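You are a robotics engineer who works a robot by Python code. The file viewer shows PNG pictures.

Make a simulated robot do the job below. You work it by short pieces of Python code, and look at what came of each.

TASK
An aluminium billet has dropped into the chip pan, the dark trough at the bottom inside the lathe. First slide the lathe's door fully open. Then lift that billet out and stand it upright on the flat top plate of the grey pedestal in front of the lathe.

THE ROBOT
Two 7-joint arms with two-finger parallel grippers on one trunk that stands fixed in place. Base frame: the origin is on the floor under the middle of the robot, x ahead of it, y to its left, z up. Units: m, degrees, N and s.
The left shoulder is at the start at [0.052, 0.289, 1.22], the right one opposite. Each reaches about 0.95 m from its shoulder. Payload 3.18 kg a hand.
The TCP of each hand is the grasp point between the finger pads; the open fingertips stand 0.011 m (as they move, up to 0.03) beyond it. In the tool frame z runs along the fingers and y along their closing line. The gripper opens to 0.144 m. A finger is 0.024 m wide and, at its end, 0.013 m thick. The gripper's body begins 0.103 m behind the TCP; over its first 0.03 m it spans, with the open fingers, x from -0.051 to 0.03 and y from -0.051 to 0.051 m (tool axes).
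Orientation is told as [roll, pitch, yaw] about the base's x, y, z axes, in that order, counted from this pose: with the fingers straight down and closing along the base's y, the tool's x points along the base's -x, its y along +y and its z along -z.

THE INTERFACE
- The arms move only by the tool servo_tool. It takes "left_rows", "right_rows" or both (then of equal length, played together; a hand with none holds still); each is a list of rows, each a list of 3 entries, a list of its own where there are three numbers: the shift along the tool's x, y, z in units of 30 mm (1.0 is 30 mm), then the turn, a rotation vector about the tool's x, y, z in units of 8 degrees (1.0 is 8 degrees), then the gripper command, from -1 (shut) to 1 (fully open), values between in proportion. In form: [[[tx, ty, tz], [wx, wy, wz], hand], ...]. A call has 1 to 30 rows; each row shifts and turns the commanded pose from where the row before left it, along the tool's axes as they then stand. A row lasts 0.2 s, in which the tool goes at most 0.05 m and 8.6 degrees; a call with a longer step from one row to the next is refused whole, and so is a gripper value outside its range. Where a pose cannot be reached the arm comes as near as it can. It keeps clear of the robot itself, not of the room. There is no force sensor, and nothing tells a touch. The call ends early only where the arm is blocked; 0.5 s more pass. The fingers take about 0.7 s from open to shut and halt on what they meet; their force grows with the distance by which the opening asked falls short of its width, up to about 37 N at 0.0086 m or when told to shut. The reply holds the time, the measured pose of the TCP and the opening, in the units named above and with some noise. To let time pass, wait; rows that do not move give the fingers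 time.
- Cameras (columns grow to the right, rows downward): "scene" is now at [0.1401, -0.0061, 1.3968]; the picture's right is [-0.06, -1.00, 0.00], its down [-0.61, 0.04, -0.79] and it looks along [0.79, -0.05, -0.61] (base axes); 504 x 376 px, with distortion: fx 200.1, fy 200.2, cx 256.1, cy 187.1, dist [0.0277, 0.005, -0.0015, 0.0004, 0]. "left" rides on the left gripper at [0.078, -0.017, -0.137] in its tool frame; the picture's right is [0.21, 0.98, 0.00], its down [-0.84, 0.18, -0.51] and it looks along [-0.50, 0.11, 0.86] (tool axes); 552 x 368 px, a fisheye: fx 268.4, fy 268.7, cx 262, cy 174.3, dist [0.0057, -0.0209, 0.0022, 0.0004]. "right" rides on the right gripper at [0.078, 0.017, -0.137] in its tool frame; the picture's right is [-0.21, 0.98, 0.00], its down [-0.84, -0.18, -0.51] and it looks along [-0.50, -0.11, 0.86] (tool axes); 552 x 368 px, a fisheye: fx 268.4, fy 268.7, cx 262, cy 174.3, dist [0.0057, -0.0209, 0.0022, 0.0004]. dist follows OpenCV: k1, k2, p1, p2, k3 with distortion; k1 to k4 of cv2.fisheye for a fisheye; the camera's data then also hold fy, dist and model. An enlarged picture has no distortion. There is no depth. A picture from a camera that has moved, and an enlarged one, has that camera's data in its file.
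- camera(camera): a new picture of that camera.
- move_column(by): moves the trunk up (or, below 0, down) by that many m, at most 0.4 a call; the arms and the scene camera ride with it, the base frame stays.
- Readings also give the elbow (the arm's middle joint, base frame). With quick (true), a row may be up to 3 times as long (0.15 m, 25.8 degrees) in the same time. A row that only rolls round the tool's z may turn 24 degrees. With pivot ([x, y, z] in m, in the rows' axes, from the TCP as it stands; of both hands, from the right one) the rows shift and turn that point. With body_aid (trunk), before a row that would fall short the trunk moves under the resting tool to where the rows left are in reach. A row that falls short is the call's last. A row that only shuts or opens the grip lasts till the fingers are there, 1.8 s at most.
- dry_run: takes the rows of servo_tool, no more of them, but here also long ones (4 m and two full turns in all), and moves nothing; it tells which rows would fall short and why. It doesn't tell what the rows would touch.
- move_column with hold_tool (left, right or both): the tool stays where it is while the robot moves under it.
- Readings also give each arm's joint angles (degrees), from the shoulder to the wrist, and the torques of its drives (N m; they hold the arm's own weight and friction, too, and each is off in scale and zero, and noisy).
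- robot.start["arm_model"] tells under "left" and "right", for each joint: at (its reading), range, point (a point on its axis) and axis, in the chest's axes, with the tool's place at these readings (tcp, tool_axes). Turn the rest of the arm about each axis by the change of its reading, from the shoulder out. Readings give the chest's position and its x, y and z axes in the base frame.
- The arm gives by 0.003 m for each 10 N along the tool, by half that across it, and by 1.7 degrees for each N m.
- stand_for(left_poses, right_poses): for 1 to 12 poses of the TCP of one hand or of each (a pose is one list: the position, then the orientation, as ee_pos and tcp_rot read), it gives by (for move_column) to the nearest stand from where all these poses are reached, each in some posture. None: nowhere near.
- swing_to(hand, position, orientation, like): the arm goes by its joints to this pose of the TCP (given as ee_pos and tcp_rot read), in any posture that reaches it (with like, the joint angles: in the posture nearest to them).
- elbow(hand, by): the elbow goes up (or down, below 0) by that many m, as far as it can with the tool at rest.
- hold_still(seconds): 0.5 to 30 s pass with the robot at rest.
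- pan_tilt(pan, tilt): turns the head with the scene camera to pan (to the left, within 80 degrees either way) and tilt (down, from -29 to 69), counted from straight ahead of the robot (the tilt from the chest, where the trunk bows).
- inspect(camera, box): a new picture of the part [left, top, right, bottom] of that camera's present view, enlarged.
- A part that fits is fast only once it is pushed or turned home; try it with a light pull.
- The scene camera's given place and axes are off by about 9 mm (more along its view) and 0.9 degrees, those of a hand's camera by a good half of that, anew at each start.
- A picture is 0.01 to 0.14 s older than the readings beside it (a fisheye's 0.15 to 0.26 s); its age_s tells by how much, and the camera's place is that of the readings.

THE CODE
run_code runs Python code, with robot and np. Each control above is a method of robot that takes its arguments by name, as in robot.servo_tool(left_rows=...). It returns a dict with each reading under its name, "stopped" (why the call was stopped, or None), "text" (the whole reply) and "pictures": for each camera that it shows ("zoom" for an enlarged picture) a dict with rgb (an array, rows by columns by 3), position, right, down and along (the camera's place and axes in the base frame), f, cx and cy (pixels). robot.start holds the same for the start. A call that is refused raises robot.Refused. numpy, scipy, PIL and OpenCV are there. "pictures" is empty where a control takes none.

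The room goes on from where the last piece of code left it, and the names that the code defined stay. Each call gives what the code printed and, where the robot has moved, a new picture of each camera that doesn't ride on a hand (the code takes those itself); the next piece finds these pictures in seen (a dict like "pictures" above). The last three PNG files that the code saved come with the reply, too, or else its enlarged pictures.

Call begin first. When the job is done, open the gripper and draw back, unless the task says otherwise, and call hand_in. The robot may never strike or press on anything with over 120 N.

Request:
begin()

```text
The code runs in /workdir/runs/start0.
time_s: 0.0
left_ee_pos: [0.338, 0.0516, 1.3517]
left_tcp_rot: [-0.1, 0.0, 0.1]
left_opening: 0.1439
left_joint angles: [140.6, 17.1, -85.8, 91.5, -88.5, 131.9, -145.0]
left_joint torques: [13.91, 2.58, 7.7, -6.34, 0.18, -0.06, -0.11]
left_elbow: [0.2762, 0.3652, 1.4945]
right_ee_pos: [0.4072, -0.2806, 1.4225]
right_tcp_rot: [0.0, 0.0, 0.0]
right_opening: 0.1436
right_joint angles: [162.7, 32.6, -123.5, 80.2, -96.5, 148.4, 160.1]
right_joint torques: [17.73, -8.03, 4.98, -8.25, -0.09, 0.07, -0.11]
right_elbow: [0.1681, -0.462, 1.522]
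trunk travel left (down, up): [-0.3, 0.069]
chest position: [0.0323, -0.0002, 1.2206]
chest axes: [[0.9999, 0.0004, -0.0119], [-0.0004, 1.0, 0.0], [0.0119, 0.0, 0.9999]]
head pan, tilt: [-3.7, 38.0]
at 0 s; pictures: scene
```

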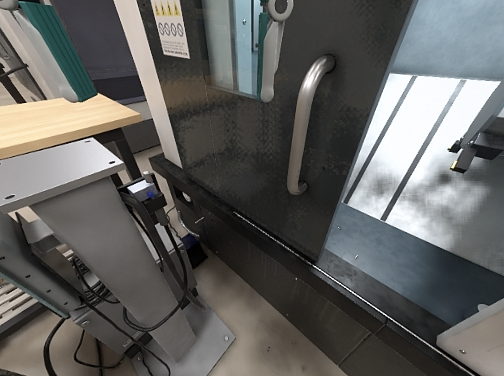

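```python
import json
from PIL import Image
print({k:(v if k not in('pictures','arm_model','text') else '...') for k,v in robot.start.items()})
print(robot.start['arm_model'])
p=robot.start['pictures']['scene']
print({k:v for k,v in p.items() if k!='rgb'})
def save(p,name,s=2):
    im=Image.fromarray(p['rgb'])
    im=im.resize((int(im.width*s),int(im.height*s)),Image.LANCZOS); im.save(name)
save(p,'s0.png',2.5)
l=robot.camera(camera='left'); r=robot.camera(camera='right')
save(l['pictures']['left'],'l0.png'); save(r['pictures']['right'],'r0.png')
print({k:v for k,v in l['pictures']['left'].items() if k!='rgb'})
print(l['text'])
```

```text
{'stopped': None, 'text': '...', 'time_s': 0.0, 'left_ee_pos': [0.338, 0.0516, 1.3517], 'left_tcp_rot': [-0.1, 0.0, 0.1], 'left_opening': 0.1439, 'left_joint angles': [140.6, 17.1, -85.8, 91.5, -88.5, 131.9, -145.0], 'left_joint torques': [13.91, 2.58, 7.7, -6.34, 0.18, -0.06, -0.11], 'left_elbow': [0.2762, 0.3652, 1.4945], 'right_ee_pos': [0.4072, -0.2806, 1.4225], 'right_tcp_rot': [0.0, 0.0, 0.0], 'right_opening': 0.1436, 'right_joint angles': [162.7, 32.6, -123.5, 80.2, -96.5, 148.4, 160.1], 'right_joint torques': [17.73, -8.03, 4.98, -8.25, -0.09, 0.07, -0.11], 'right_elbow': [0.1681, -0.462, 1.522], 'trunk travel left (down, up)': [-0.3, 0.069], 'chest position': [0.0323, -0.0002, 1.2206], 'chest axes': [[0.9999, 0.0004, -0.0119], [-0.0004, 1.0, 0.0], [0.0119, 0.0, 0.9999]], 'head pan, tilt': [-3.7, 38.0], 'pictures': '...', 'arm_model': '...'}
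{'left': {'at': [140.61, 17.11, -85.81, 91.53, -88.48, 131.87, -145.03], 'range': [[-66.0, 170.0], [-23.0, 147.0], [-147.0, 147.0], [2.0, 144.0], [-164.0, 164.0], [-164.0, 164.0], [-172.0, 172.0]], 'point': [[0.02, 0.2156, 0.0], [0.02, 0.2886, 0.0], [0.0863, 0.3207, 0.0807], [0.2449, 0.3659, 0.2774], [0.2761, 0.271, 0.328], [0.3021, 0.0515, 0.3858], [0.3027, 0.0514, 0.3308]], 'axis': [[0.0, -1.0, 0.0], [-0.7728, 0.0, 0.6346], [-0.6065, -0.2943, -0.7386], [0.7844, -0.0698, -0.6163], [-0.1135, 0.9607, -0.2533], [0.4891, 0.7115, 0.5046], [-0.0116, 0.0017, 0.9999]], 'slides': [False, False, False, False, False, False, False], 'tcp': [0.305, 0.051, 0.1349], 'tool_axes': [[-0.9999, -0.0021, -0.0116], [-0.0021, 1.0, -0.0018], [0.0116, -0.0017, -0.9999]]}, 'right': {'at': [162.68, 32.6, -123.54, 80.19, -96.46, 148.44, 160.12], 'range': [[-66.0, 170.0], [-23.0, 147.0], [-147.0, 147.0], [2.0, 144.0], [-164.0, 164.0], [-164.0, 164.0], [-172.0, 172.0]], 'point': [[0.02, -0.2156, 0.0], [0.02, -0.2886, 0.0], [0.0474, -0.3474, 0.0878], [0.132, -0.4628, 0.301], [0.2108, -0.4186, 0.3671], [0.3695, -0.2815, 0.4579], [0.3701, -0.2814, 0.4029]], 'axis': [[0.0, -1.0, 0.0], [0.9546, 0.0, -0.2977], [0.2508, -0.5388, 0.8042], [-0.7071, 0.4654, 0.5323], [0.6942, 0.6001, 0.3974], [0.3004, 0.8146, -0.4962], [0.012, 0.0005, -0.9999]], 'slides': [False, False, False, False, False, False, False], 'tcp': [0.3725, -0.2814, 0.2069], 'tool_axes': [[-0.9999, 0.0, -0.012], [0.0, 1.0, 0.0005], [0.012, 0.0005, -0.9999]]}}
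{'position': array([ 0.1401, -0.0061,  1.3968]), 'right': array([-0.0642, -0.9979,  0.    ]), 'down': array([-0.6137,  0.0395, -0.7885]), 'along': array([ 0.7869, -0.0507, -0.615 ]), 'f': 200.1, 'cx': 256.1, 'cy': 187.1, 'fy': 200.2, 'dist': array([ 0.0277,  0.005 , -0.0015,  0.0004,  0.    ]), 'model': 'radial', 'age_s': 0.089}
{'position': array([0.2611, 0.0347, 1.4887]), 'right': array([-0.2116,  0.9774, -0.001 ]), 'down': array([0.8427, 0.1829, 0.5063]), 'along': array([ 0.4951,  0.1063, -0.8623]), 'f': 268.4, 'cx': 262.0, 'cy': 174.3, 'fy': 268.7, 'dist': array([ 0.0057, -0.0209,  0.0022,  0.0004]), 'model': 'fisheye', 'age_s': 0.198}
taken
at 0 s; pictures: s0.png, l0.png, r0.png
```

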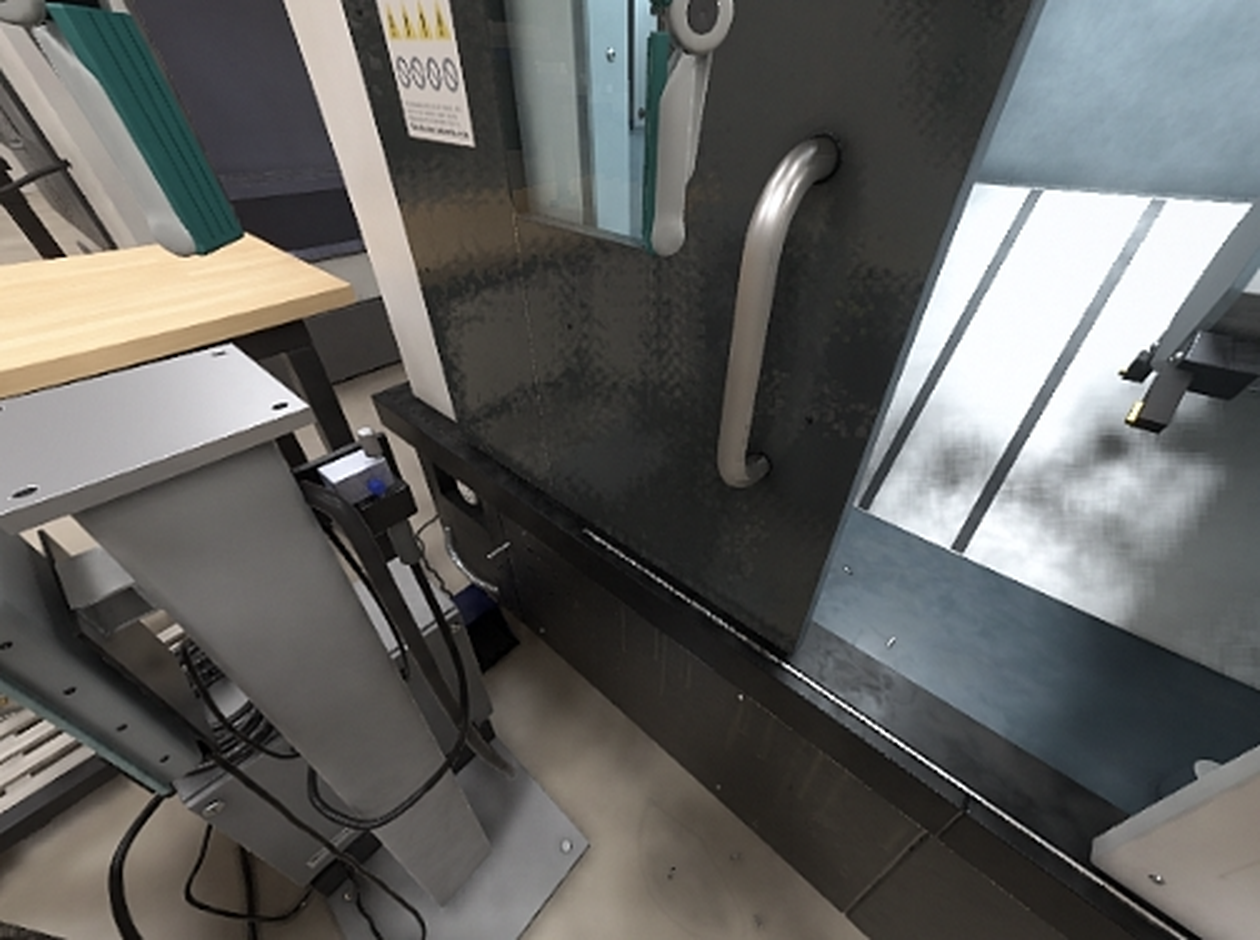

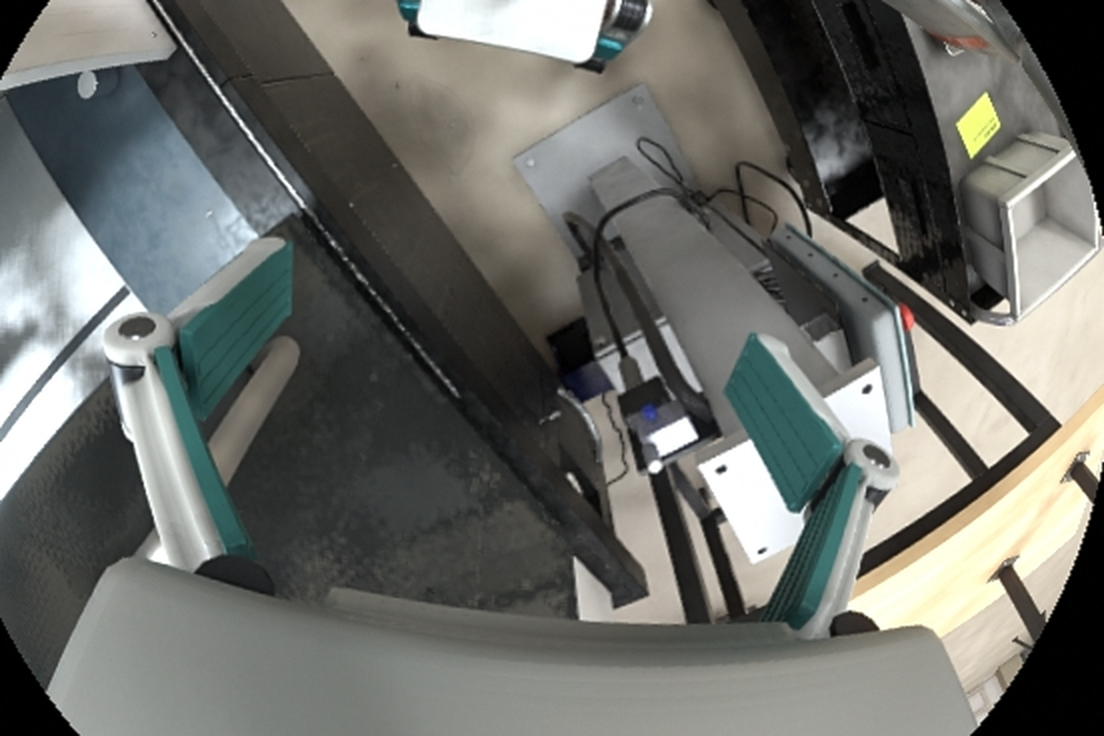

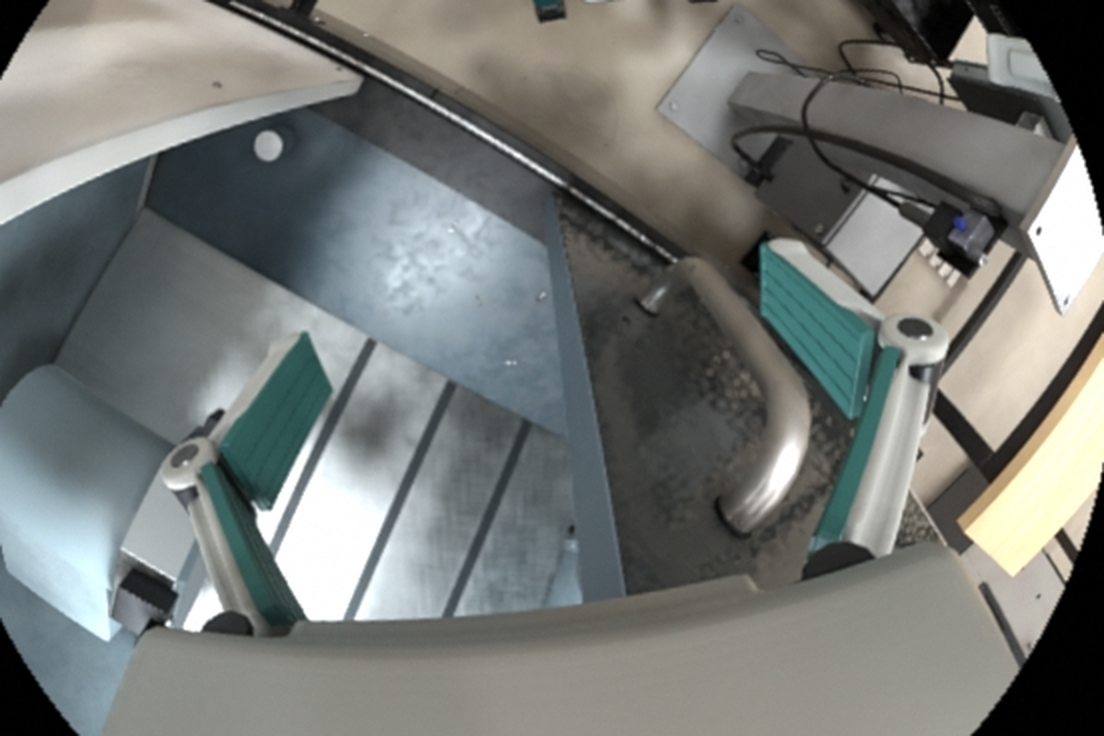

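```python
import cv2
from scipy.spatial.transform import Rotation as Rot
P={}
P['s0']=robot.start['pictures']['scene']; P['l0']=l['pictures']['left']; P['r0']=r['pictures']['right']
def Kof(p): return np.array([[p['f'],0,p['cx']],[0,p.get('fy',p['f']),p['cy']],[0,0,1.]])
def Rof(p): return np.array([p['right'],p['down'],p['along']]).T
def ray(p,u,v):
    pt=np.array([[[u,v]]],float)
    m=p.get('model')
    if m=='fisheye':
        xd=(u-p['cx'])/p['f']; yd=(v-p['cy'])/p['fy']; td=np.hypot(xd,yd); t=td; k=p['dist']
        for _ in range(30): t=td/(1+k[0]*t**2+k[1]*t**4+k[2]*t**6+k[3]*t**8)
        d=np.array([np.sin(t)*xd/max(td,1e-9),np.sin(t)*yd/max(td,1e-9),np.cos(t)])
    elif m=='radial' and p.get('dist') is not None:
        x=cv2.undistortPoints(pt,Kof(p),np.array(p['dist']))[0,0]; d=np.array([x[0],x[1],1.])
    else:
        d=np.array([(u-p['cx'])/p['f'],(v-p['cy'])/p.get('fy',p['f']),1.])
    d=Rof(p)@d
    return np.array(p['position']),d/np.linalg.norm(d)
def proj(p,X):
    c=Rof(p).T@(np.array(X,float)-p['position'])
    m=p.get('model')
    if m=='fisheye':
        rr=np.hypot(c[0],c[1]); t=np.arctan2(rr,c[2]); k=p['dist']
        td=t*(1+k[0]*t**2+k[1]*t**4+k[2]*t**6+k[3]*t**8)
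        return np.array([p['cx']+p['f']*td*c[0]/max(rr,1e-9),p['cy']+p['fy']*td*c[1]/max(rr,1e-9)])
    if m=='radial' and p.get('dist') is not None:
        return cv2.projectPoints(c.reshape(1,1,3),np.zeros(3),np.zeros(3),Kof(p),np.array(p['dist']))[0][0,0]
    return np.array([p['cx']+p['f']*c[0]/c[2],p['cy']+p.get('fy',p['f'])*c[1]/c[2]])
def tri(obs):
    A=np.zeros((3,3));b=np.zeros(3);rs=[]
    for p,u,v in obs:
        o,d=ray(P[p] if isinstance(p,str) else p,u,v); M=np.eye(3)-np.outer(d,d);A+=M;b+=M@o;rs.append((o,M))
    X=np.linalg.solve(A,b)
    return X.round(4),[round(float(np.linalg.norm(M@(X-o))),4) for o,M in rs]
def hitz(p,u,v,z):
    o,d=ray(P[p] if isinstance(p,str) else p,u,v); return (o+d*(z-o[2])/d[2]).round(4)
print('handle top',tri([('s0',826/2.5,158/2.5),('r0',735/2,517/2)]))
print('handle bot',tri([('s0',762/2.5,466/2.5),('r0',648/2,305/2)]))
print('door corner',tri([('s0',795/2.5,655/2.5),('r0',558/2,192/2),('l0',297/2,213/2)]))
print('billet',tri([('r0',268/2,146/2),('l0',87/2,84/2)]))
print('ped corner',tri([('s0',308/2.5,404/2.5),('l0',698/2,464/2)]))
print('ped corner2',tri([('s0',232/2.5,343/2.5),('l0',752/2,561/2)]))
print('jamb',tri([('s0',1093/2.5,855/2.5),('l0',176/2,48/2),('r0',362/2,82/2)]))
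for i,(pan,tilt) in enumerate([(-45,40),(45,35),(-10,0)]):
    robot.pan_tilt(pan=pan,tilt=tilt)
    c=robot.camera(camera='scene'); P[f'sa{i}']=c['pictures']['scene']; save(P[f'sa{i}'],f'sa{i}.png',2.5)
```

```text
handle top (array([ 0.6045, -0.1847,  1.3419]), [0.0009, 0.0009])
handle bot (array([ 0.6082, -0.1823,  1.0274]), [0.0014, 0.0014])
door corner (array([ 0.5324, -0.2558,  0.7407]), [0.0032, 0.0048, 0.0043])
billet (array([ 0.3395, -0.6713,  0.7767]), [0.0039, 0.0039])
ped corner (array([0.5059, 0.2313, 1.1887]), [0.0037, 0.0037])
ped corner2 (array([0.6202, 0.3468, 1.1909]), [0.0045, 0.0045])
jamb (array([ 0.2919, -0.5099,  0.7226]), [0.0059, 0.0076, 0.0033])
at 5 s; pictures: scene, sa0.png, sa1.png, sa2.png
```

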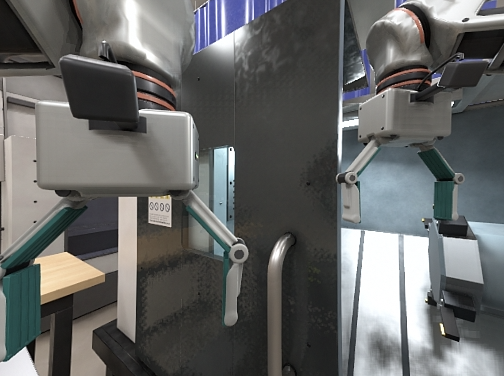

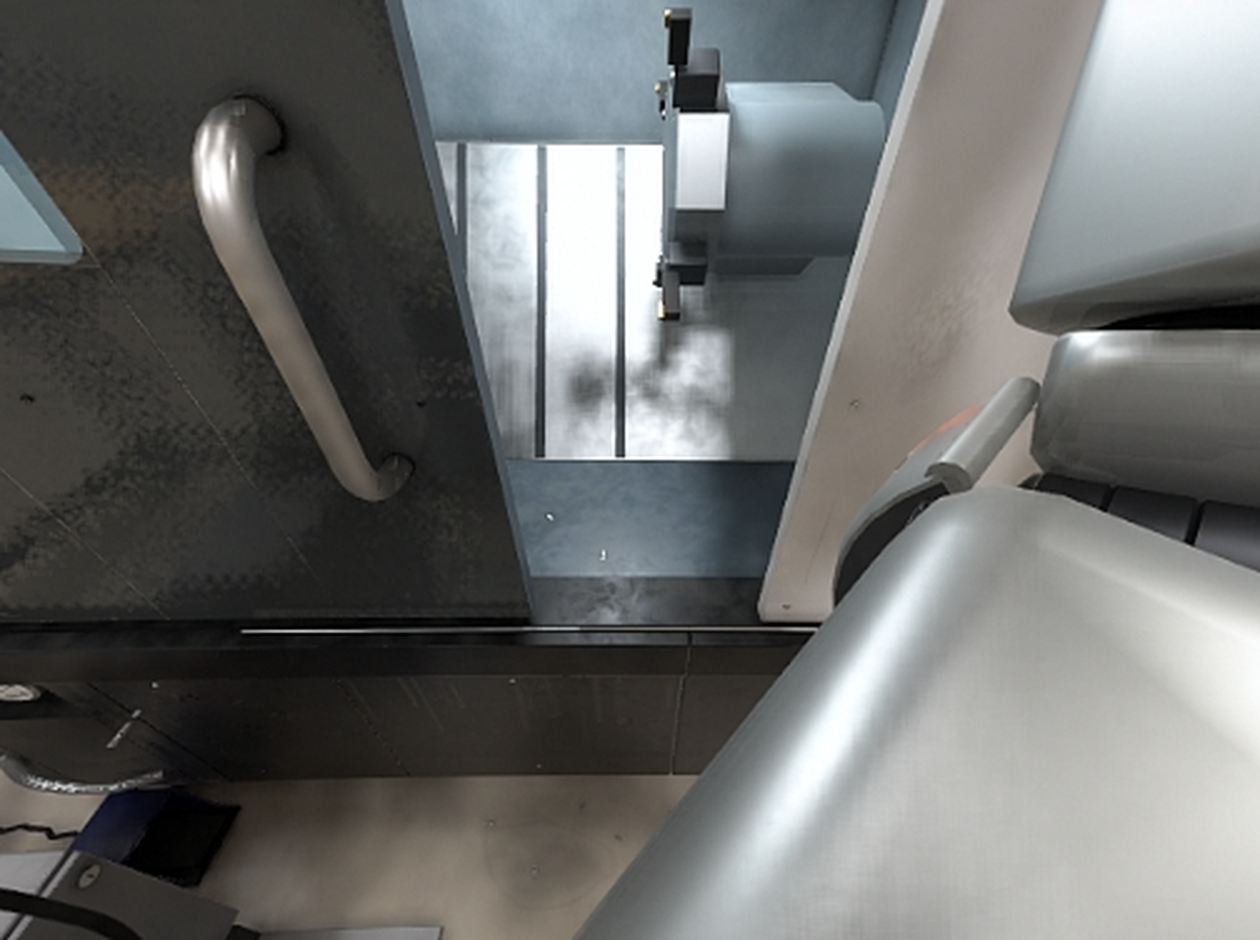

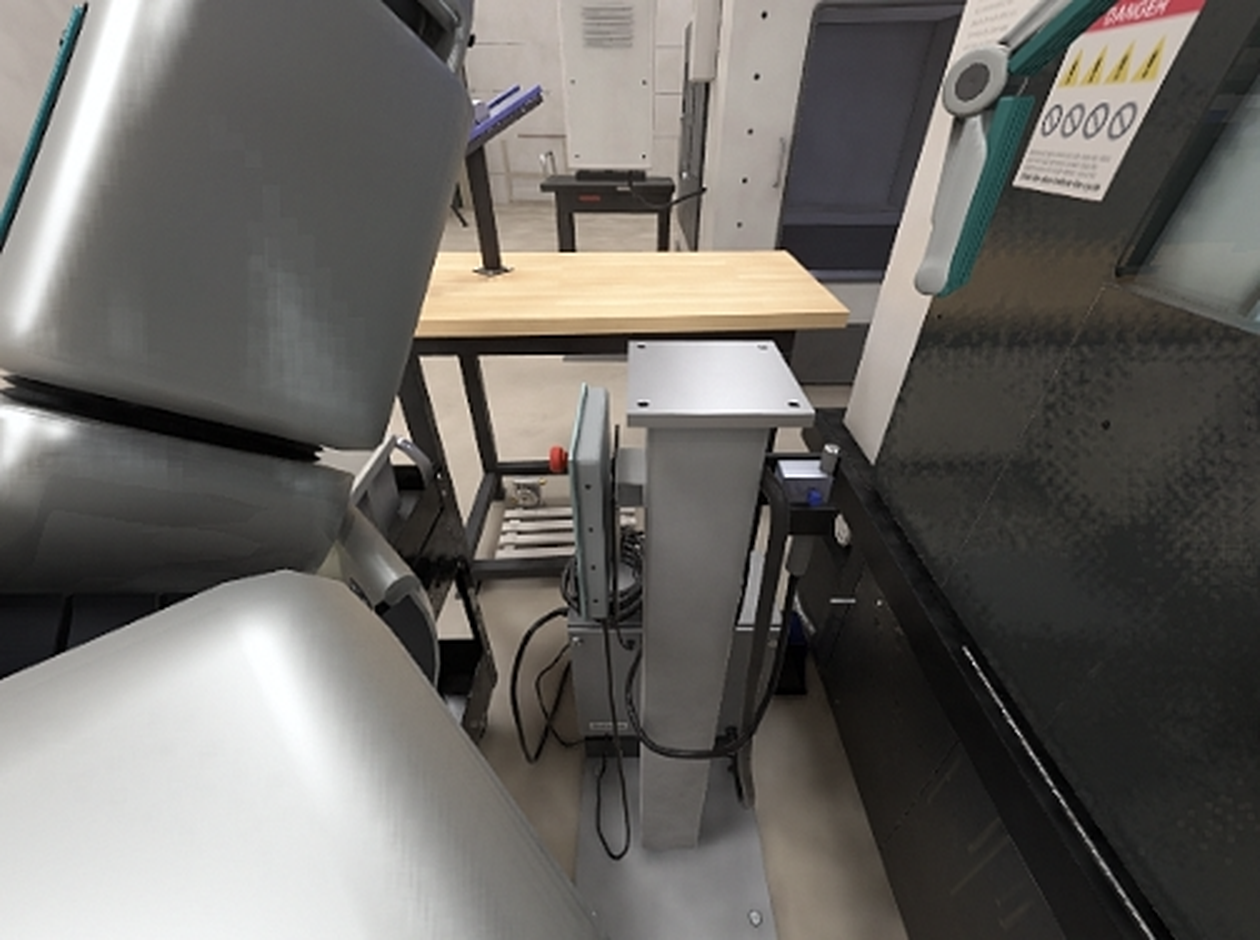

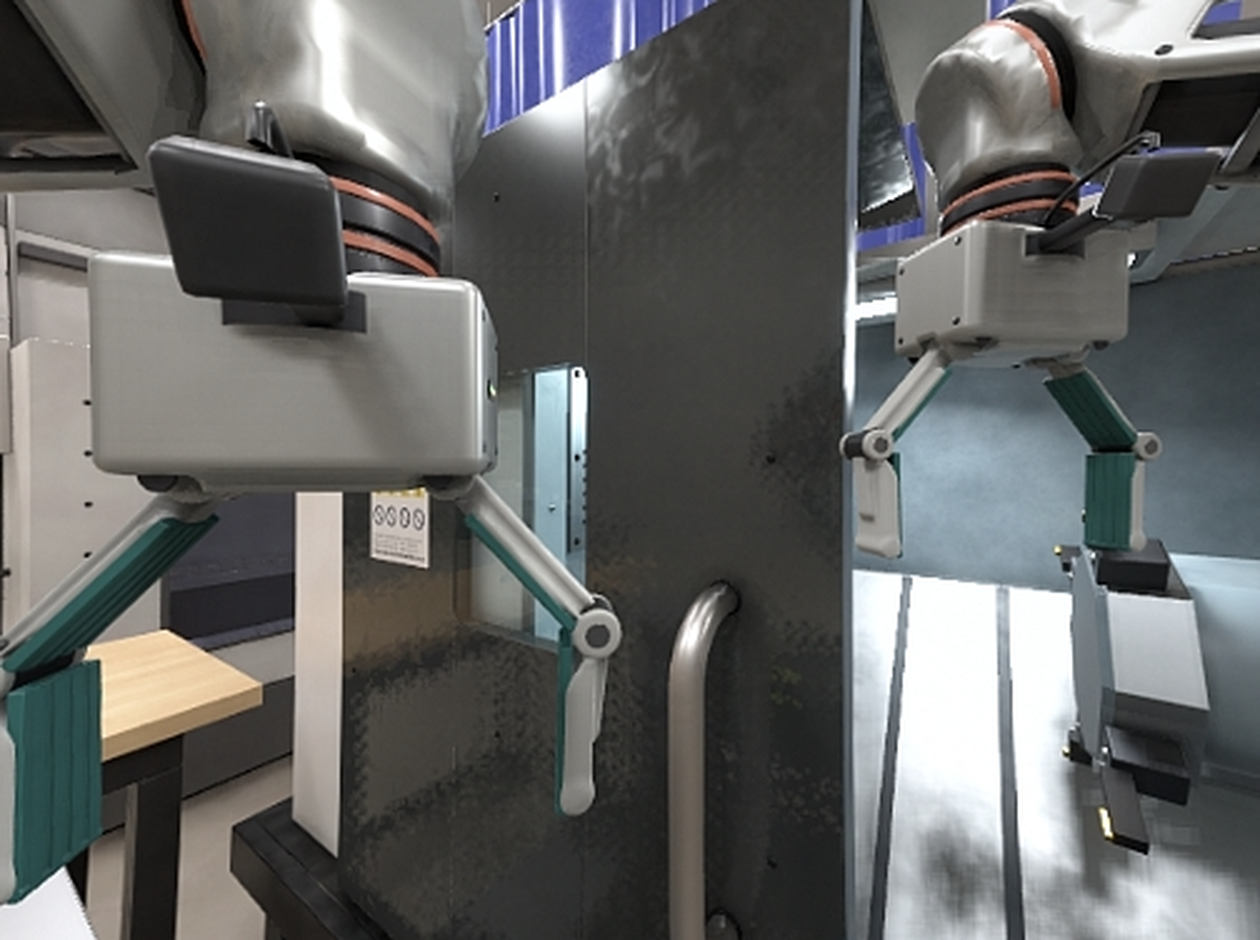

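```python
print('handle top',tri([('s0',826/2.5,158/2.5),('r0',735/2,517/2),('sa0',258/2.5,124/2.5),('sa2',724/2.5,598/2.5)]))
print('rail end',tri([('s0',585/2.5,532/2.5),('r0',680/2,262/2),('l0',460/2,397/2),('sa0',242/2.5,632/2.5)]))
for nm,pts in [('sa0',[(242,632),(815,629)]),('s0',[(585,532),(1185,938)])]:
    a=[hitz(nm,u/2.5,v/2.5,0.74) for u,v in pts]; d=a[0]-a[1]; print(a,np.degrees(np.arctan2(d[1],d[0])))
print('ped',[hitz('sa1',u/2.5,v/2.5,1.19) for u,v in [(627,415),(814,415),(772,341),(628,341)]])
print('door left edge', hitz('sa1',878/2.5,462/2.5,0.74), hitz('s0',455/2.5,420/2.5,0.74))
print('track end', hitz('s0',372/2.5,396/2.5,0.74),hitz('s0',408/2.5,382/2.5,0.74))
z=robot.inspect(camera='right',box=[90,30,190,110]); save(z['pictures']['zoom'],'z0.png',1); P['rz0']=z['pictures']['zoom']
print({k:v for k,v in z['pictures']['zoom'].items() if k!='rgb'},z['pictures']['zoom']['rgb'].shape)
z=robot.inspect(camera='left',box=[10,10,110,80]); save(z['pictures']['zoom'],'z1.png',1); P['lz0']=z['pictures']['zoom']
robot.pan_tilt(pan=-45,tilt=-10)
c=robot.camera(camera='scene'); P['sa3']=c['pictures']['scene']; save(P['sa3'],'sa3.png',2.5)
robot.pan_tilt(pan=0,tilt=25)
```

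```text
handle top (array([ 0.6057, -0.183 ,  1.3417]), [0.0028, 0.0008, 0.0023, 0.0025])
rail end (array([0.7125, 0.0098, 0.8125]), [0.0371, 0.1051, 0.0455, 0.0278])
[array([0.8044, 0.0501, 0.74  ]), array([ 0.2216, -0.537 ,  0.74  ])] 45.21059128340999
[array([0.796 , 0.0531, 0.74  ]), array([ 0.2294, -0.5241,  0.74  ])] 45.53096509614389
ped [array([0.3756, 0.3479, 1.19  ]), array([0.4894, 0.2333, 1.19  ]), array([0.6129, 0.3553, 1.19  ]), array([0.4969, 0.4728, 1.19  ])]
door left edge [1.1885 0.3623 0.74  ] [1.1963 0.3752 0.74  ]
track end [1.325  0.6128 0.74  ] [1.3969 0.5436 0.74  ]
{'position': array([ 0.3293, -0.2645,  1.5591]), 'right': array([0.2078, 0.9782, 0.001 ]), 'down': array([ 0.8428, -0.1795,  0.5073]), 'along': array([ 0.4964, -0.1045, -0.8617]), 'f': 958.4, 'cx': 820.5, 'cy': 739.4, 'age_s': 0.195} (552, 552, 3)
at 8 s; pictures: scene, z0.png, z1.png, sa3.png
```

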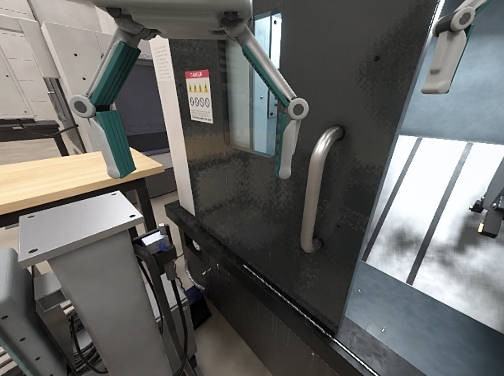

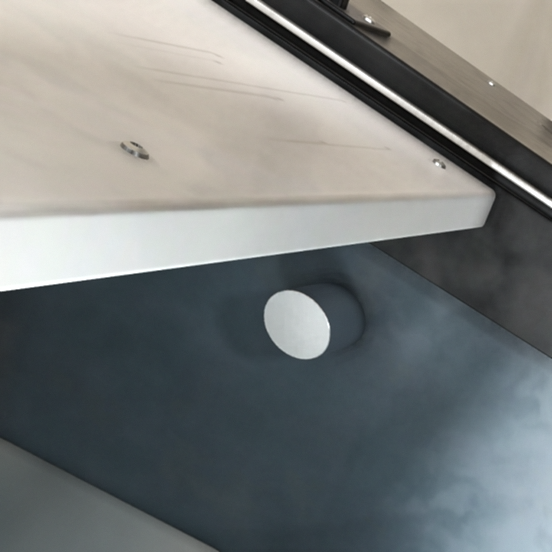

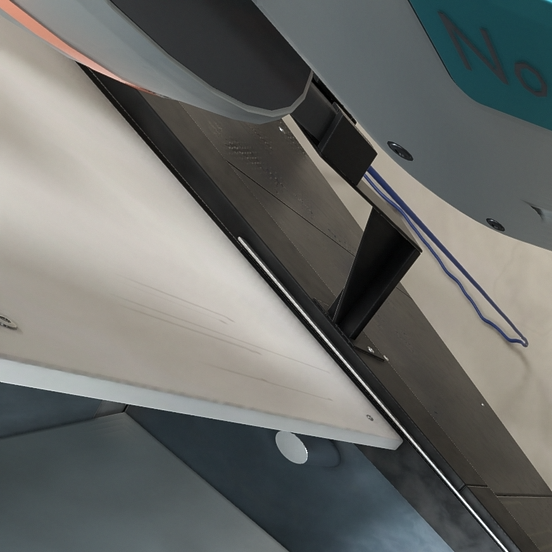

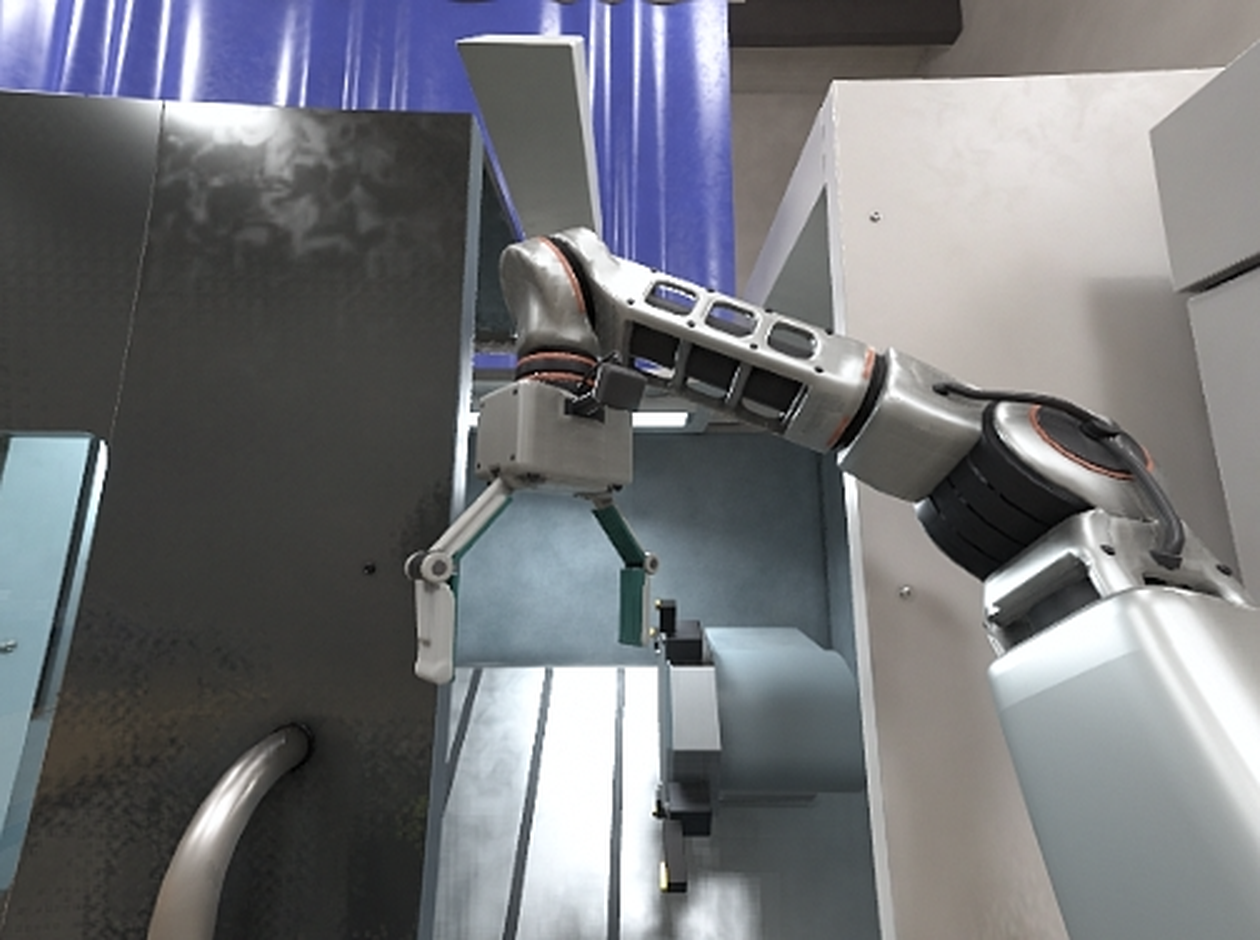

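```python
TH=np.radians(45.3)
U=np.array([np.cos(TH),np.sin(TH),0]); N=np.array([np.sin(TH),-np.cos(TH),0]); Z=np.array([0,0,1.])
def L(X): X=np.array(X); return np.array([X@U,X@N,X[2]]).round(4)
def B(u,n,z): return u*U+n*N+z*Z
def vert(obs):
    A=[];b=[]
    for p,u,v in obs:
        o,d=ray(P[p] if isinstance(p,str) else p,u,v); nn=np.array([-d[1],d[0]]);nn/=np.linalg.norm(nn);A.append(nn);b.append(nn@o[:2])
    x=np.linalg.lstsq(np.array(A),np.array(b),rcond=None)[0]; return x,np.array(A)@x-b
x,res=vert([('s0',751/2.5,330/2.5),('r0',762/2,352/2),('l0',250/2,412/2),('sa0',290/2.5,340/2.5),('sa2',687/2.5,800/2.5)])
print(x,res,L([*x,0]))
o,d1=ray(P['sa2'],669/2.5,800/2.5);o,d2=ray(P['sa2'],705/2.5,800/2.5)
print('dia',abs(np.arctan2(d1[1],d1[0])-np.arctan2(d2[1],d2[0]))*np.linalg.norm(x-o[:2]))
print('mount',L([0.6057,-0.183,1.34]),'door edge',L([0.5324,-0.2558,0.74]),'jamb',L([0.2919,-0.5099,0.72]))
X,e=tri([('rz0',297,324),('lz0',292,447)]);print('billet',X,e,L(X))
X,e=tri([('rz0',495,193),('lz0',402,440)]);print('jamb front',X,e,L(X))
X,e=tri([('rz0',439,163),('lz0',370,418)]);print('screw',X,e,L(X))
AM=robot.start['arm_model']
def fk(side,q,chest=None):
    m=AM[side]; R=np.eye(3); t=np.zeros(3); pts=[];axs=[]
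    for i in range(7):
        a=np.array(m['axis'][i]);a=a/np.linalg.norm(a); p0=np.array(m['point'][i])
        pts.append(R@p0+t);axs.append(R@a)
        Ri=Rot.from_rotvec(a*np.radians(q[i]-m['at'][i])).as_matrix()
        t=t+R@(p0-Ri@p0); R=R@Ri
    tcp=R@np.array(m['tcp'])+t; Rt=R@np.array(m['tool_axes']).T
    pts=np.array(pts);axs=np.array(axs)
    if chest is not None:
        cp,cR=chest; tcp=cp+cR@tcp; Rt=cR@Rt; pts=pts@cR.T+cp; axs=axs@cR.T
    return tcp,Rt,pts,axs
def chest_of(r): return np.array(r['chest position']),np.array(r['chest axes']).T
R0=np.diag([-1.,1,-1])
def rpy2R(r): return Rot.from_euler('xyz',r,degrees=True).as_matrix()@R0
def R2rpy(R): return Rot.from_matrix(R@R0.T).as_euler('xyz',degrees=True)
st=robot.hold_still(seconds=0.5)
for s in('left','right'):
    t,R,pts,ax=fk(s,st[s+'_joint angles'],chest_of(st)); print(t,R2rpy(R),pts[3],st[s+'_ee_pos'],st[s+'_elbow'])
    t,R,pts,ax=fk(s,[0]*7); print('zero',t.round(3),R.round(2),pts.round(3),ax.round(2))
```

```text
[ 0.55135966 -0.13061007] [-1.43438622e-03  9.13256115e-04  2.71011922e-03  1.59190181e-05
 -1.83425900e-03] [0.295  0.4838 0.    ]
dia 0.029704632478425846
mount [0.296  0.5593 1.34  ] door edge [0.1927 0.5584 0.74  ] jamb [-0.1571  0.5661  0.72  ]
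billet [ 0.3383 -0.6693  0.78  ] [0.0038, 0.0038] [-0.2378  0.7112  0.78  ]
jamb front [ 0.2868 -0.5034  0.7392] [0.0036, 0.0036] [-0.1561  0.5579  0.7392]
screw [ 0.264  -0.5237  0.7769] [0.0029, 0.0029] [-0.1865  0.556   0.7769]
[0.33892279 0.05076389 1.35194132] [-0.10412098  0.02864488  0.17593455] [0.28052896 0.36563805 1.49503185] [0.338, 0.0515, 1.3517] [0.2804, 0.3673, 1.4956]
zero [ 0.02   0.289 -0.951] [[-1. -0.  0.]
 [-0.  1. -0.]
 [-0. -0. -1.]] [[ 0.02   0.216  0.   ]
 [ 0.02   0.289  0.   ]
 [ 0.02   0.289 -0.109]
 [ 0.051  0.289 -0.364]
 [ 0.02   0.289 -0.472]
 [ 0.02   0.289 -0.7  ]
 [ 0.02   0.289 -0.755]] [[ 0.   -1.    0.  ]
 [ 1.    0.   -0.  ]
 [ 0.   -0.    1.  ]
 [-0.   -1.   -0.  ]
 [-0.   -0.    1.  ]
 [-0.   -0.87  0.5 ]
 [-0.    0.    1.  ]]
[ 0.40729677 -0.28160159  1.42326389] [-0.00774922 -0.09920893  0.06173092] [ 0.16774882 -0.46298984  1.52005122] [0.4071, -0.2807, 1.4225] [0.1681, -0.462, 1.522]
zero [ 0.02  -0.289 -0.951] [[-1.  0.  0.]
 [ 0.  1. -0.]
 [-0. -0. -1.]] [[ 0.02  -0.216  0.   ]
 [ 0.02  -0.289  0.   ]
 [ 0.02  -0.289 -0.109]
 [ 0.051 -0.289 -0.364]
 [ 0.02  -0.289 -0.472]
 [ 0.02  -0.289 -0.7  ]
 [ 0.02  -0.289 -0.755]] [[ 0.   -1.    0.  ]
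 [-1.    0.    0.  ]
 [-0.   -0.   -1.  ]
 [-0.   -1.    0.  ]
 [ 0.   -0.   -1.  ]
 [-0.   -0.87 -0.5 ]
 [ 0.   -0.   -1.  ]]
at 9 s; pictures: scene
```

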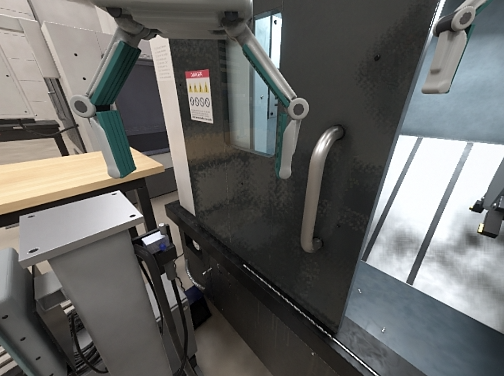

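```python
from scipy.optimize import least_squares
def ik(side,pos,R,chest,q0,elbow=None,we=0.05,wq=1e-4):
    rng=np.array(AM[side]['range'],float); lo=rng[:,0]+1; hi=rng[:,1]-1
    q0=np.clip(np.array(q0,float),lo+1e-3,hi-1e-3)
    def f(q):
        t,Rt,pts,ax=fk(side,q,chest)
        r=[(t-pos),0.3*Rot.from_matrix(Rt@R.T).as_rotvec(),wq*np.radians(q-q0)]
        if elbow is not None: r.append(we*(pts[3]-elbow))
        return np.concatenate(r)
    s=least_squares(f,q0,bounds=(lo,hi),x_scale=50,max_nfev=80)
    t,Rt,pts,ax=fk(side,s.x,chest)
    return s.x,np.linalg.norm(t-pos),np.degrees(np.linalg.norm(Rot.from_matrix(Rt@R.T).as_rotvec())),pts
def mkR(z,y):
    z=np.array(z,float);z/=np.linalg.norm(z);y=np.array(y,float);y=y-z*(y@z);y/=np.linalg.norm(y);return np.array([np.cross(y,z),y,z]).T
def state():
    global ST
    ST=robot.camera(camera='scene'); return ST
def pose(side,st): return np.array(st[side+'_ee_pos']),rpy2R(st[side+'_tcp_rot'])
def rows_to(p0,R0_,p1,R1,g,step=0.03,rstep=6.0,n=None):
    rv=Rot.from_matrix(R0_.T@R1).as_rotvec()
    if n is None: n=int(max(1,np.ceil(np.linalg.norm(p1-p0)/step),np.ceil(np.degrees(np.linalg.norm(rv))/rstep)))
    rows=[]
    for i in range(n):
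        Rc=R0_@Rot.from_rotvec(rv*i/n).as_matrix()
        rows.append([(Rc.T@(p1-p0)/n/0.03).tolist(),(np.degrees(rv)/n/8).tolist(),float(g)])
    return rows
ch=chest_of(st); ch=(ch[0]+np.array([0,0,0.06]),ch[1])
for sgn in (1,-1):
  for a in (15,30):
    q=st['left_joint angles']
    R=mkR(N*np.cos(np.radians(a))-Z*np.sin(np.radians(a)),sgn*U)
    if sgn==-1: q=list(q); q[6]+=180
    for u,n in [(0.295,0.38),(0.295,0.484),(0.5,0.484),(0.7,0.484)]:
        q,e,er,pts=ik('left',B(u,n,1.25),R,ch,q)
        print(sgn,a,u,n,q.round(0),round(e,4),round(er,1),'elb',L(pts[3]).round(2),'wr',L(pts[5]).round(2))
p0,Rl=pose('left',st)
R=mkR(N*np.cos(np.radians(25))-Z*np.sin(np.radians(25)),U)
rows=rows_to(p0,Rl,B(0.295,0.36,1.31),R,1,n=1)+rows_to(B(0.295,0.36,1.31),R,B(0.295,0.484,1.25),R,1,n=1)+rows_to(B(0.295,0.484,1.25),R,B(0.7,0.484,1.25),R,1,n=4)
d=robot.dry_run(left_rows=rows); print(d)
print('ped reg',tri([('s0',368/2.5,432/2.5),('sa1',832/2.5,450/2.5),('l0',656/2,466/2)]))
print(state().keys())
```

```text
1 15 0.295 0.38 [ 106.   32.  -91.  135. -163.   66. -115.] 0.0151 5.3 elb [ 0.58 -0.06  1.37] wr [0.31 0.14 1.35]
1 15 0.295 0.484 [ 107.   19.  -97.  116. -163.   57. -111.] 0.0104 4.2 elb [0.54 0.01 1.38] wr [0.31 0.25 1.34]
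1 15 0.5 0.484 [ 105.   36. -103.  103. -153.   25. -116.] 0.0 0.0 elb [ 0.59 -0.08  1.35] wr [0.5  0.24 1.31]
1 15 0.7 0.484 [ 113.   31. -127.   68. -150.  -19.  -87.] 0.0 0.0 elb [ 0.58 -0.06  1.39] wr [0.7  0.24 1.31]
1 30 0.295 0.38 [ 121.   27. -100.  131. -146.   61. -111.] 0.0 0.0 elb [ 0.55 -0.05  1.45] wr [0.3  0.16 1.38]
1 30 0.295 0.484 [ 117.   15. -101.  112. -142.   55. -117.] 0.0 0.0 elb [0.52 0.02 1.43] wr [0.3  0.27 1.38]
1 30 0.5 0.484 [ 110.   32. -101.   97. -114.   38. -154.] 0.0 0.0 elb [ 0.58 -0.06  1.38] wr [0.5  0.27 1.38]
1 30 0.7 0.484 [ 113.   33. -116.   79.  -90.   21. -171.] 0.0282 9.9 elb [ 0.58 -0.08  1.39] wr [0.63 0.26 1.35]
-1 15 0.295 0.38 [ 106.   32.  -91.  135. -163.   66.   65.] 0.0151 5.3 elb [ 0.58 -0.06  1.37] wr [0.31 0.14 1.35]
-1 15 0.295 0.484 [ 107.   19.  -97.  116. -163.   57.   69.] 0.0104 4.2 elb [0.54 0.01 1.38] wr [0.31 0.25 1.34]
-1 15 0.5 0.484 [ 105.   36. -103.  103. -153.   26.   64.] 0.0 0.0 elb [ 0.59 -0.08  1.35] wr [0.5  0.24 1.32]
-1 15 0.7 0.484 [ 113.   31. -127.   69. -150.  -19.   93.] 0.0 0.0 elb [ 0.58 -0.06  1.39] wr [0.7  0.24 1.32]
-1 30 0.295 0.38 [ 118.   27.  -98.  131. -147.   64.   66.] 0.0 0.0 elb [ 0.55 -0.05  1.43] wr [0.29 0.16 1.38]
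-1 30 0.295 0.484 [ 115.   16.  -98.  112. -143.   57.   61.] 0.0 0.0 elb [0.52 0.02 1.42] wr [0.29 0.27 1.38]
-1 30 0.5 0.484 [ 107.   32.  -98.   97. -116.   40.   24.] 0.0 0.0 elb [ 0.58 -0.06  1.37] wr [0.5  0.27 1.38]
-1 30 0.7 0.484 [ 95.  30. -80.  60. -88.  52. -35.] 0.0 0.0 elb [ 0.58 -0.04  1.31] wr [0.7  0.27 1.38]
{'stopped': None, 'text': 'every row is in reach', 'every row is in reach': '', 'pictures': {}}
ped reg (array([0.5853, 0.243 , 1.1058]), [0.0028, 0.0034, 0.0045])
dict_keys(['stopped', 'text', 'taken', 'pictures'])
at 9 s; pictures: scene
```

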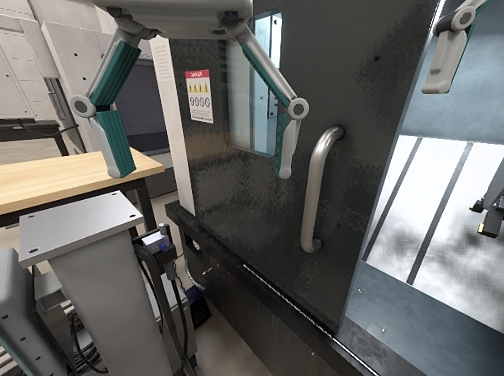

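```python
def show(st,sides=('left','right')):
    print('t',st['time_s'],'stopped',st['stopped'],'chest',st['chest position'])
    for s in sides:
        p,R=pose(s,st)
        print(' ',s,'L',L(p),'z',L(R[:,2]).round(2),'y',L(R[:,1]).round(2),'open',st[s+'_opening'],'elb',L(st[s+'_elbow']).round(3),'q',st[s+'_joint angles'],'tq',st[s+'_joint torques'])
def go(side,p1,R1,g,step=0.03,rstep=6.0,n=None,quiet=False,**kw):
    global st
    p0,Rc=pose(side,st)
    if R1 is None: R1=Rc
    rows=rows_to(p0,Rc,np.array(p1,float),R1,g,step,rstep,n)
    for i in range(0,len(rows),30):
        st=robot.servo_tool(**{side+'_rows':rows[i:i+30]},**kw)
        if st['stopped']: print(st['text']); break
    if not quiet: show(st,(side,))
    return st
def grip(side,g):
    global st
    st=robot.servo_tool(**{side+'_rows':[[[0,0,0],[0,0,0],float(g)]]}); show(st,(side,)); return st
def snap(cam,name,s=2):
    P[name]=robot.camera(camera=cam)['pictures'][cam]; save(P[name],name+'.png',s); return P[name]
def zoom(cam,box,name,s=1.5):
    P[name]=robot.inspect(camera=cam,box=[int(b) for b in box])['pictures']['zoom']; save(P[name],name+'.png',s); return P[name]
st=robot.move_column(by=0.06); show(st)
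p0,Rl=pose('left',st)
go('left',B(0.295,0.24,p0[2]-0.02),mkR(-Z,-U),0.3,rstep=8)
RH=mkR(N*np.cos(np.radians(30))-Z*np.sin(np.radians(30)),-U)
go('left',B(0.295,0.39,1.295),RH,0.3)
snap('left','l1'); snap('right','r1'); snap('scene','s1',2.5)
```

```text
t 10.0 stopped None chest [0.0303, 0.0006, 1.2798]
  left L [0.2756 0.2059 1.4119] z [-0.  0. -1.] y [ 0.71 -0.7  -0.  ] open 0.1439 elb [ 0.454 -0.058  1.556] q [140.1, 17.1, -86.2, 91.4, -88.3, 131.6, -145.2] tq [14.74, 1.89, 7.34, -6.49, 0.21, 0.04, -0.14]
  right L [0.0881 0.487  1.4828] z [ 0.  0. -1.] y [ 0.71 -0.7   0.  ] open 0.1436 elb [-0.208  0.455  1.576] q [159.5, 33.7, -119.4, 80.0, -101.3, 151.8, 159.3] tq [18.92, -8.51, 4.91, -8.03, -0.08, 0.14, -0.16]
t 13.9 stopped None chest [0.0303, 0.0006, 1.2799]
  left L [0.2952 0.2407 1.3918] z [-0. -0. -1.] y [-1. -0.  0.] open 0.0937 elb [ 0.456 -0.044  1.543] q [138.0, 14.9, -90.1, 87.8, -89.4, 128.7, -12.7] tq [15.26, 2.34, 7.93, -6.15, 0.09, -0.16, -0.07]
t 16.7 stopped None chest [0.0301, 0.0003, 1.2799]
  left L [0.2937 0.3898 1.2956] z [ 0.01  0.87 -0.5 ] y [-1.    0.01 -0.  ] open 0.0937 elb [ 0.557 -0.036  1.403] q [110.7, 26.4, -84.0, 126.6, -141.7, 73.3, 50.8] tq [16.96, 0.21, 10.48, -3.36, -0.97, -0.64, -0.04]
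at 17 s; pictures: scene, l1.png, r1.png, s1.png
```

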